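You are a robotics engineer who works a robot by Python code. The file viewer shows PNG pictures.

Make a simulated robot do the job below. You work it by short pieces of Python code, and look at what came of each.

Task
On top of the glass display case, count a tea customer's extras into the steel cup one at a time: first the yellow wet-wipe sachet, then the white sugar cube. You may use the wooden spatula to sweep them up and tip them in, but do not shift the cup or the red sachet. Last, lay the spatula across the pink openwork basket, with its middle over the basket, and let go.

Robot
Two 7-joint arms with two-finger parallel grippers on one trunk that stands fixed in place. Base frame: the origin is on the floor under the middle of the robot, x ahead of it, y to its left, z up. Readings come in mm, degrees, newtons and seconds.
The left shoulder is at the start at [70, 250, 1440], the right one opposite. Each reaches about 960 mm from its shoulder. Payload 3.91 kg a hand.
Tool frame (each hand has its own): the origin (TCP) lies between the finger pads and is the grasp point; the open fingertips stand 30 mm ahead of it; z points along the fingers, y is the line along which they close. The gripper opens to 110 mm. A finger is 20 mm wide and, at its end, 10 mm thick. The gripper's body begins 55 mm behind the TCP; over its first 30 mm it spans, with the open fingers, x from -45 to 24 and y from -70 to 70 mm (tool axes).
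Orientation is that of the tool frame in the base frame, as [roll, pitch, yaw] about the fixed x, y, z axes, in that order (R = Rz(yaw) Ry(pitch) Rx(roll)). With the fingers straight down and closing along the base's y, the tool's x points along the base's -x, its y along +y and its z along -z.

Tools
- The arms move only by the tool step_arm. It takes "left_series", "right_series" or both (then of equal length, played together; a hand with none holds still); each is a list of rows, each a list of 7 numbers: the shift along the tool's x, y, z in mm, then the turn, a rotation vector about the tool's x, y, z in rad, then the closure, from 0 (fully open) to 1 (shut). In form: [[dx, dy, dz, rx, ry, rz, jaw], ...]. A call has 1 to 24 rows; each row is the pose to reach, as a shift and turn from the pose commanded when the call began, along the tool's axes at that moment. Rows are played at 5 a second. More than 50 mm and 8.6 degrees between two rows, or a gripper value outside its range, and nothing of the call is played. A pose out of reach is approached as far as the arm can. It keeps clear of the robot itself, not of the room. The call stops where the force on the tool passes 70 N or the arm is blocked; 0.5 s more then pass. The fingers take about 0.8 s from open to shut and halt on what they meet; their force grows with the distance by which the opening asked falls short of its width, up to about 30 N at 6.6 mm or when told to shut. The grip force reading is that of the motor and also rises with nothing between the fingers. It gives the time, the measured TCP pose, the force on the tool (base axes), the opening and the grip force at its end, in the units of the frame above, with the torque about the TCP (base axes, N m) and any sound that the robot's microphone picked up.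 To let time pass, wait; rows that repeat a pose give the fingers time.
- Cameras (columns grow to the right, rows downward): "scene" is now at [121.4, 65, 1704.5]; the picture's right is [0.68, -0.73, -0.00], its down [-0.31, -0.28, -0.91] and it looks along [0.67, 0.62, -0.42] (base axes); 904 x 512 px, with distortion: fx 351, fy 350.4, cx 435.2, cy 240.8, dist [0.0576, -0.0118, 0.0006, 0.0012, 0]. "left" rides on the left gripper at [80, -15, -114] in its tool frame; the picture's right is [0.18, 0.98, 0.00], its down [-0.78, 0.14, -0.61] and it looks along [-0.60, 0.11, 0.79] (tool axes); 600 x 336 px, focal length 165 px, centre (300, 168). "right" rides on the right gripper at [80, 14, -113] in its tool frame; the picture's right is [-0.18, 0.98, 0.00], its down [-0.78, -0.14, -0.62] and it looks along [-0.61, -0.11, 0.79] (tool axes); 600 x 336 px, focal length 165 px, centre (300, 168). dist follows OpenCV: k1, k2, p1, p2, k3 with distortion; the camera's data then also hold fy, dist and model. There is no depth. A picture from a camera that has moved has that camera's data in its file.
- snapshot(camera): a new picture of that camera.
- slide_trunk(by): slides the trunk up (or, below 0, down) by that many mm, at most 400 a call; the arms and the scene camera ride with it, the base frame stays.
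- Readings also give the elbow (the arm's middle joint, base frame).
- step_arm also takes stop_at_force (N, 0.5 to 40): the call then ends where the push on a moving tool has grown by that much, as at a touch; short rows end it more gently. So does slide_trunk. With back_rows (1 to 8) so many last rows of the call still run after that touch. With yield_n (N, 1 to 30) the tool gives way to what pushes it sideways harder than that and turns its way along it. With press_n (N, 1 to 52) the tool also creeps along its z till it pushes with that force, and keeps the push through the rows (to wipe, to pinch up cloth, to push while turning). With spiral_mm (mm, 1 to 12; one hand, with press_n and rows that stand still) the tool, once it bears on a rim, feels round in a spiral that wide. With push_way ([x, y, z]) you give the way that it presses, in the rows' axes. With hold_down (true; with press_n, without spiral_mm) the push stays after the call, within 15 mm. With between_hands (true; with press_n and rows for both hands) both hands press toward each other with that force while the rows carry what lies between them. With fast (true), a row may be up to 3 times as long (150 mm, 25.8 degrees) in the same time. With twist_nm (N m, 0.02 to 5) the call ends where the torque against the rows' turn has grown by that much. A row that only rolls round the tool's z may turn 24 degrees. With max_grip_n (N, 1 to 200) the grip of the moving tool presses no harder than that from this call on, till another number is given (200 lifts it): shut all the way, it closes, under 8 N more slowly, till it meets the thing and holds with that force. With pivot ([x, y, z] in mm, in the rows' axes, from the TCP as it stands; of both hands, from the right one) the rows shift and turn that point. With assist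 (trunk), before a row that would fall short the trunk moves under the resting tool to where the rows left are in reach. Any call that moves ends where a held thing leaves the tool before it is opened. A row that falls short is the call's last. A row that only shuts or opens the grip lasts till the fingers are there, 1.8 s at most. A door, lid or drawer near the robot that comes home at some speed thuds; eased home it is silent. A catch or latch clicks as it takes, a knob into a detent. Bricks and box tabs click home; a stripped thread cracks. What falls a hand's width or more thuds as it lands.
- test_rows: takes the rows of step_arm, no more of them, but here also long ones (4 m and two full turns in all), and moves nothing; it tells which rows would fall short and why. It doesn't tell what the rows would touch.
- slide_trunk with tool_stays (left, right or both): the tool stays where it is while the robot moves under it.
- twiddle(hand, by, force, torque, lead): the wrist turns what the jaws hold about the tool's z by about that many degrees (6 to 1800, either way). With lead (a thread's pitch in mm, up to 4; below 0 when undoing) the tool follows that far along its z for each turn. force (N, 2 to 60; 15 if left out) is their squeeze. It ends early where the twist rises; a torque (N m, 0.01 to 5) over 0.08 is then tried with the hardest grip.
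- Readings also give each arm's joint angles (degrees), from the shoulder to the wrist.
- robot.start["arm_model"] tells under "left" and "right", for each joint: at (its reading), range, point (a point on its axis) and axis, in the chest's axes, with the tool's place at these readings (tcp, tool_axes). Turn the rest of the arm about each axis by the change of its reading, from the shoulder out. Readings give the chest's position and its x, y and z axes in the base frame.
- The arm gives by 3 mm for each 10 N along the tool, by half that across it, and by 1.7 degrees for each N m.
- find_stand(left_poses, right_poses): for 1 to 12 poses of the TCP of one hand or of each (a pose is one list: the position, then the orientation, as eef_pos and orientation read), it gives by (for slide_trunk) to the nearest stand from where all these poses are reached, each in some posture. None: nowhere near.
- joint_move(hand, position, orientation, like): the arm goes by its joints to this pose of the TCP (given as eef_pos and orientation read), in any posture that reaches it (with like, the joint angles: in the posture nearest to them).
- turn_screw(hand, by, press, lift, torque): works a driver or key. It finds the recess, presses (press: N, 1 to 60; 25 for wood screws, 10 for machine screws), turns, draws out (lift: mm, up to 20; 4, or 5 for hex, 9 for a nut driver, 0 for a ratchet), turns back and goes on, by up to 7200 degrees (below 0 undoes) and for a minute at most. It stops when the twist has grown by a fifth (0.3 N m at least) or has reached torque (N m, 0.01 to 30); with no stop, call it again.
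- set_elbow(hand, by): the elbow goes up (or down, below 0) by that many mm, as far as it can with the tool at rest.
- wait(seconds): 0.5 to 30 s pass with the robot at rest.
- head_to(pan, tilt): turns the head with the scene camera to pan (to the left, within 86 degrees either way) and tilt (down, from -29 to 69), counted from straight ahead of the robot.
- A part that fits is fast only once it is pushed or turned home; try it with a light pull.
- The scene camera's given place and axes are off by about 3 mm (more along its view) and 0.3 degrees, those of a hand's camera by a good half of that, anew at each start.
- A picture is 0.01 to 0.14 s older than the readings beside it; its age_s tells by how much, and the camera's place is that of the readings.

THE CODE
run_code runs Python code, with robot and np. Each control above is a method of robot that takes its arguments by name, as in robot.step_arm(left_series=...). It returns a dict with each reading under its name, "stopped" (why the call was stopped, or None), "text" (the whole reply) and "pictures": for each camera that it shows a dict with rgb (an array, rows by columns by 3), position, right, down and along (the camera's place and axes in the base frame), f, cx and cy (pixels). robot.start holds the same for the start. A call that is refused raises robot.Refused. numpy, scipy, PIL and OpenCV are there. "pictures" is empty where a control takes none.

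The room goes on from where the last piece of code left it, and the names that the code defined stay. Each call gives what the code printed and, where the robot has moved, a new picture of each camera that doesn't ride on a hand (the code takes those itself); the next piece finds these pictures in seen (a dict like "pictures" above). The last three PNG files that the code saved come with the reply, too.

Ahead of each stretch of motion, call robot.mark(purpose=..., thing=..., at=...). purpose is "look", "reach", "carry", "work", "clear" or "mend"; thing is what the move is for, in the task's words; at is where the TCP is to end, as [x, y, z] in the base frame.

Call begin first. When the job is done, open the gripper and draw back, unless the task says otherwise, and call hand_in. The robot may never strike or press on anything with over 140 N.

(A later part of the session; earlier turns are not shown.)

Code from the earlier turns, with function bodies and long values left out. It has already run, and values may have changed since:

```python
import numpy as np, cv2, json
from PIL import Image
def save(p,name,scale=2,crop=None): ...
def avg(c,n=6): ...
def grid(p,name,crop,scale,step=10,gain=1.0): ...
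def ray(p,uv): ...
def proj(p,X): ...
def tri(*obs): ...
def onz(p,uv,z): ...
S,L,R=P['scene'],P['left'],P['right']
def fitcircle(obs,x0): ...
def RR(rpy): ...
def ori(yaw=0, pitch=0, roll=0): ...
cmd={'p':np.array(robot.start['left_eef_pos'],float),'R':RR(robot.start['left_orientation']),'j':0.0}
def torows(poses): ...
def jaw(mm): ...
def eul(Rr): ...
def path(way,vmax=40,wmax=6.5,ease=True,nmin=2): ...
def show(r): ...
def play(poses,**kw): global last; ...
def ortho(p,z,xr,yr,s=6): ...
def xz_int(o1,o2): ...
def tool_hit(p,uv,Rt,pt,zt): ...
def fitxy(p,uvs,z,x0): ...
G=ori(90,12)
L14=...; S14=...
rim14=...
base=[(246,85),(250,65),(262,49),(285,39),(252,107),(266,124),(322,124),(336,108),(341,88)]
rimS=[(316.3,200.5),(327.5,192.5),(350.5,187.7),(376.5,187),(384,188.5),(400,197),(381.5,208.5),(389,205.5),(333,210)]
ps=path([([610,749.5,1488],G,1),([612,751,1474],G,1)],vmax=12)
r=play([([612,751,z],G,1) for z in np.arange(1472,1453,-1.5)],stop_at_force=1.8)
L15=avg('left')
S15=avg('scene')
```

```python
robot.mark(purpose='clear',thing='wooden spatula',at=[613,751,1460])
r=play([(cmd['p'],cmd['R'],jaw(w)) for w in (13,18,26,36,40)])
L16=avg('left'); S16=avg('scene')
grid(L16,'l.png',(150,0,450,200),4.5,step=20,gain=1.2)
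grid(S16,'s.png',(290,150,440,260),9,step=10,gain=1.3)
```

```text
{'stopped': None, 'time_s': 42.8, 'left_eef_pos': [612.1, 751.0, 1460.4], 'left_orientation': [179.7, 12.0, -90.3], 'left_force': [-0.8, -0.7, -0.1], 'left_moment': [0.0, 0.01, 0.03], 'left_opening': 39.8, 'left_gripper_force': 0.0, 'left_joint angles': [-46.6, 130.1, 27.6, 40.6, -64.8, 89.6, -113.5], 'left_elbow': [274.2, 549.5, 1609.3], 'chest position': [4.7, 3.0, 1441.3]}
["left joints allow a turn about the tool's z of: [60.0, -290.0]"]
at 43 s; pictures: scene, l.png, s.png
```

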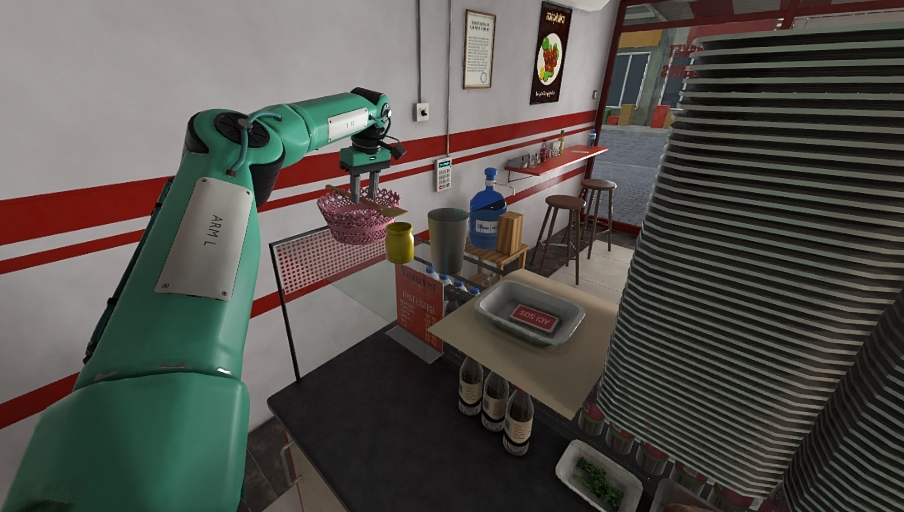

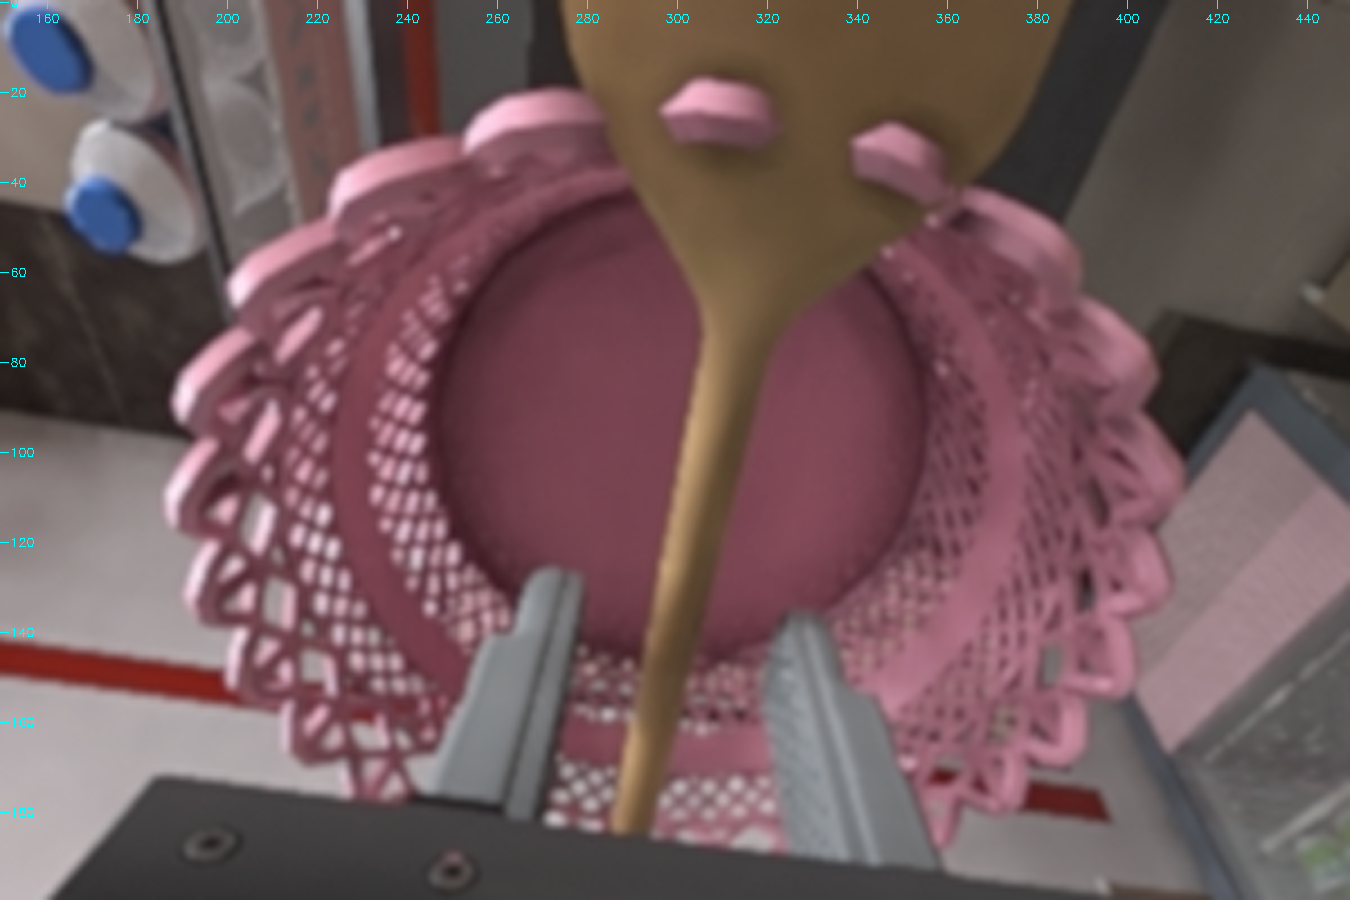

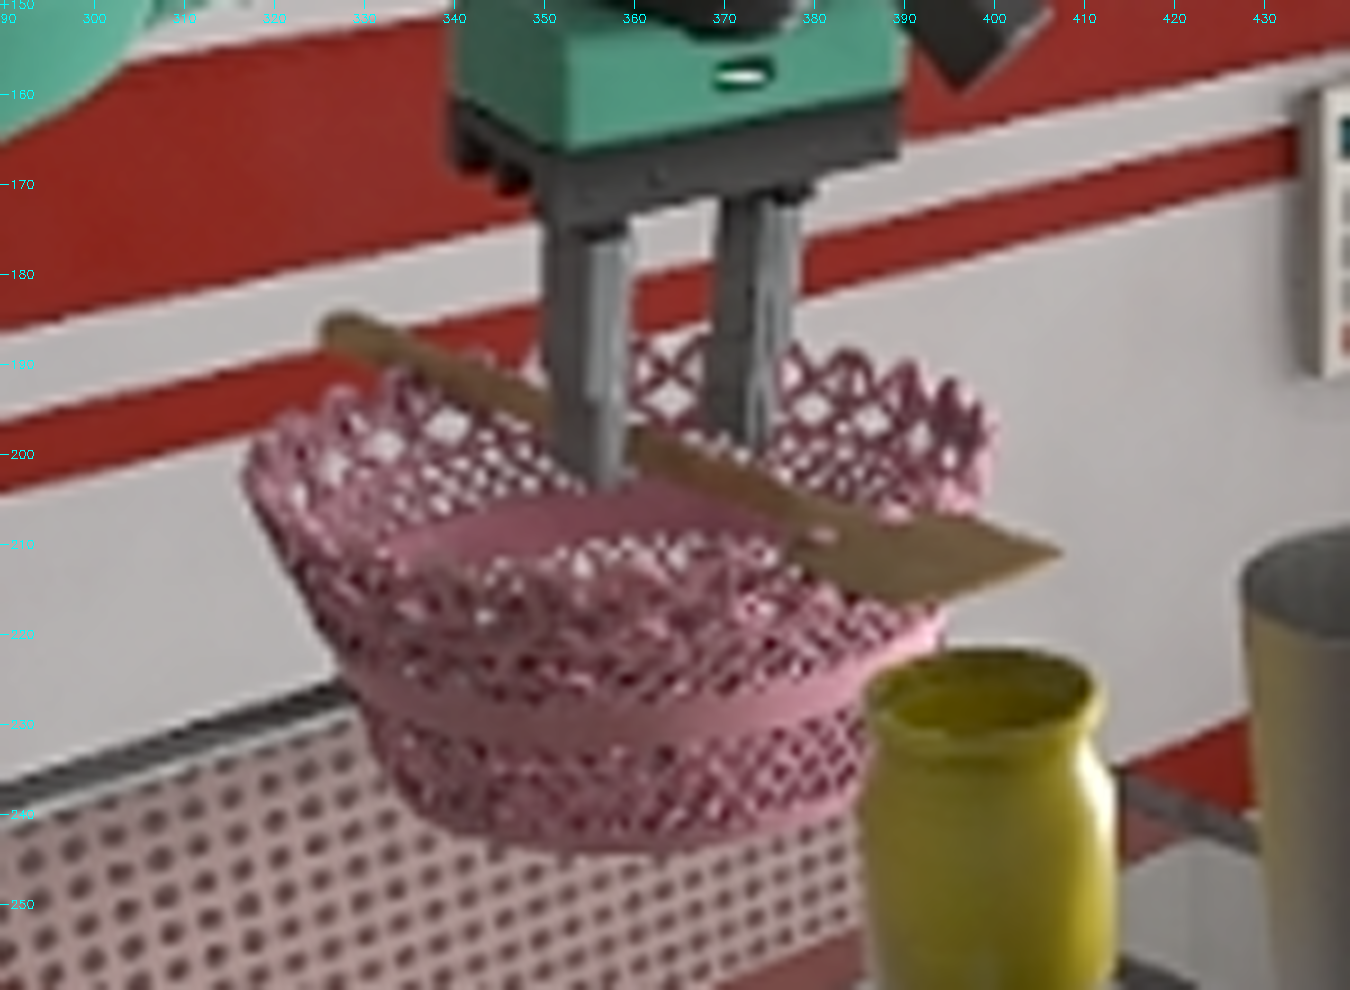

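```python
way=[([611,745,1505],G,jaw(48)),([606,690,1565],ori(90,8),jaw(85)),([596,578,1590],ori(90,0),0)]
ps=path(way,vmax=32)
t=robot.test_rows(left_series=torows(ps));print(t['text'])
if 'every row' in t['text']:
    robot.mark(purpose='clear',thing='wooden spatula',at=[596,578,1590])
    r=play(ps)
    L17=avg('left',20); S17=avg('scene')
    grid(L17,'l.png',(0,0,600,336),2.5,step=20,gain=1.2)
    u,v=proj(L17,[[619,490,1420]])[0].round().astype(int); print(u,v)
    m=L17['rgb'][max(0,v-45):v+50,u-50:u+50].astype(np.float32)
    m=cv2.resize(m,None,fx=10,fy=10,interpolation=cv2.INTER_CUBIC)
    Image.fromarray(np.clip(255*(np.clip(m,0,None)/120)**0.7,0,255).astype(np.uint8)).save('l2.png')
    a=np.vstack([S['rgb'][165:425,300:620],S17['rgb'][165:425,300:620]])
    save(a,'s.png',3)
```

```text
every row is in reach
{'stopped': None, 'time_s': 45.1, 'left_eef_pos': [593.1, 578.7, 1592.4], 'left_orientation': [179.7, 0.2, -89.9], 'left_force': [0.2, 0.3, -0.1], 'left_moment': [0.01, -0.01, 0.0], 'left_opening': 108.6, 'left_gripper_force': 0.1, 'left_joint angles': [-31.4, 135.5, 31.8, 54.6, -54.1, 104.4, -95.8], 'left_elbow': [235.8, 523.3, 1682.2], 'chest position': [5.0, 1.8, 1439.2]}
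["left joints allow a turn about the tool's z of: [80.0, -270.0]"]
292 28
at 45 s; pictures: scene, l.png, l2.png, s.png
```

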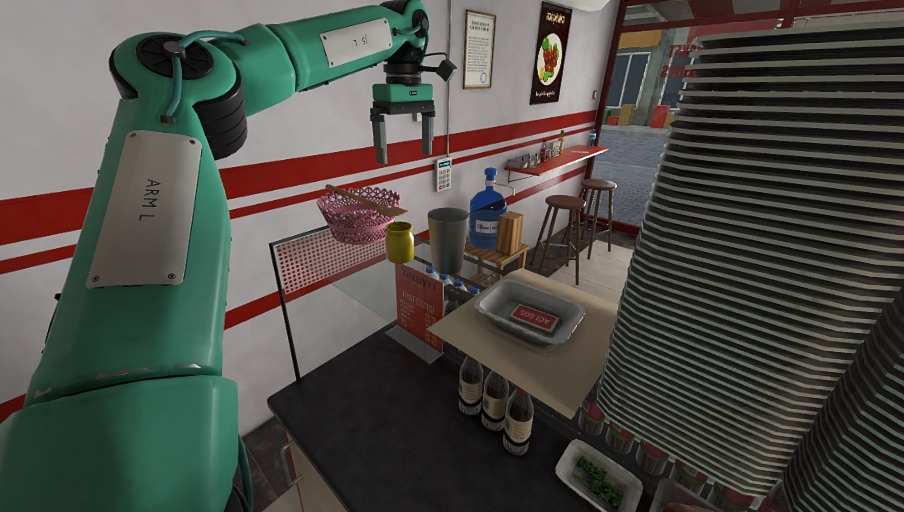

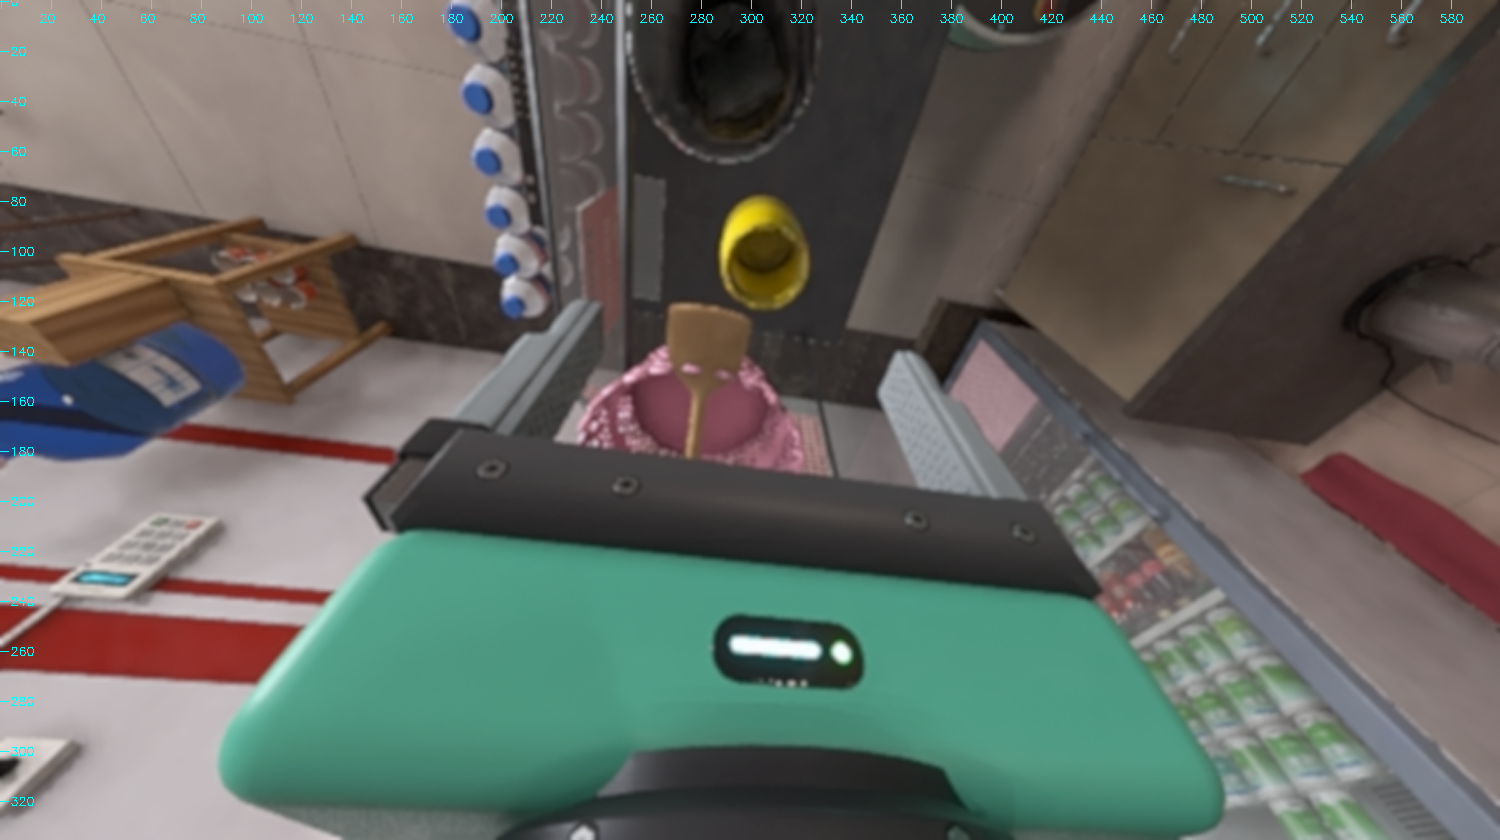

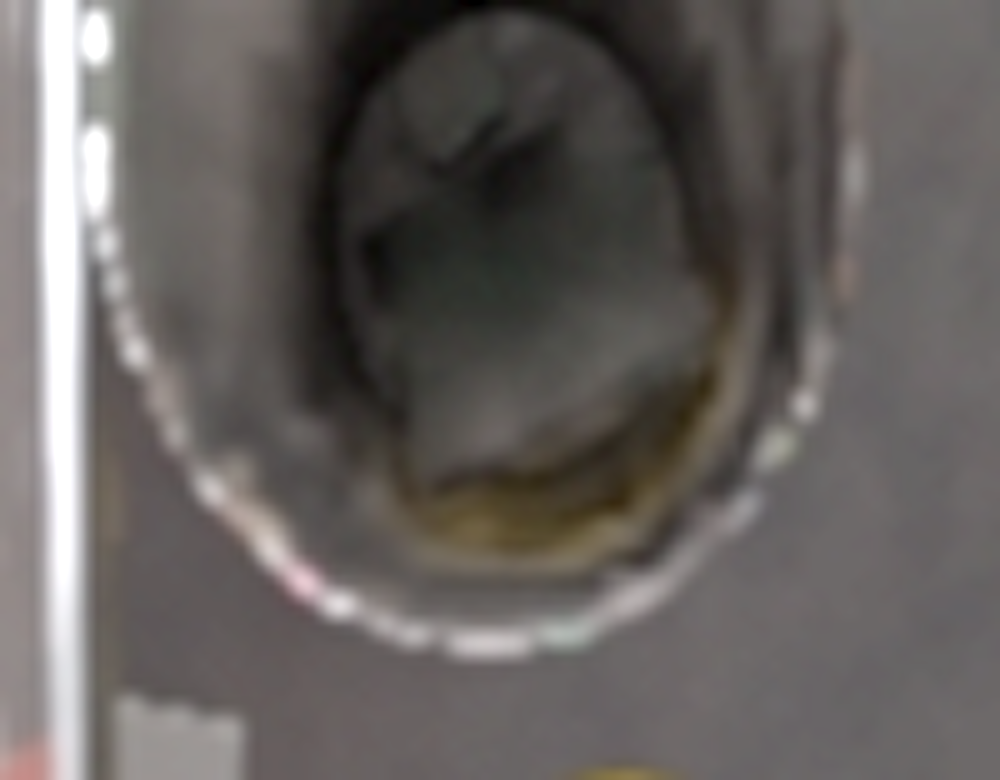

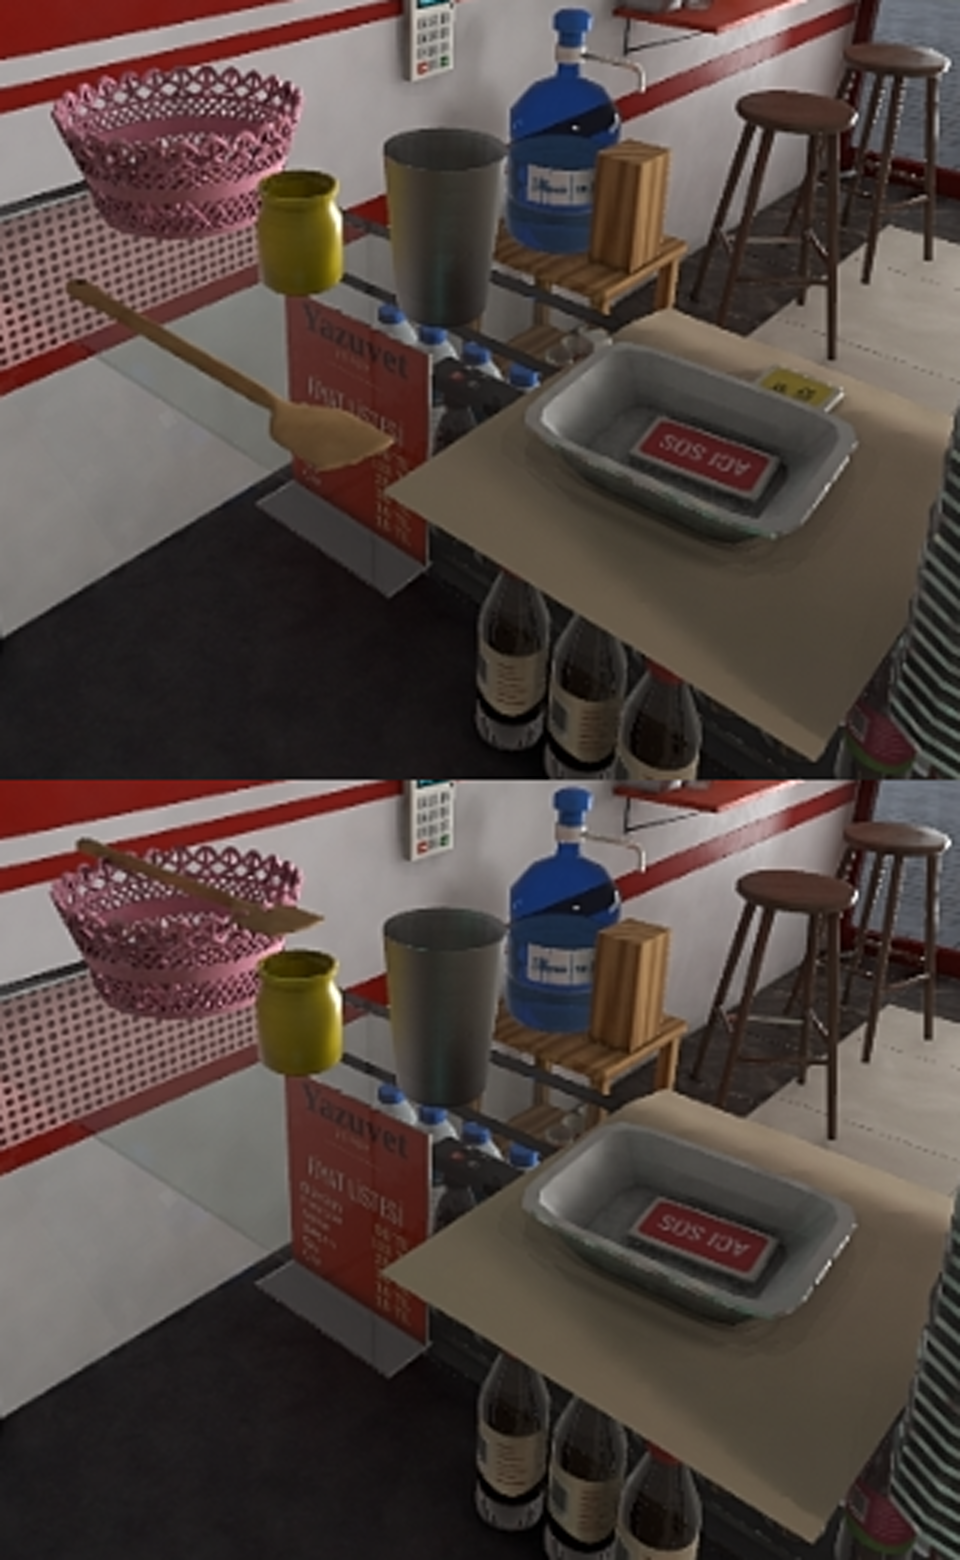

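Request:
hand_in()

```text
Handed in.
```

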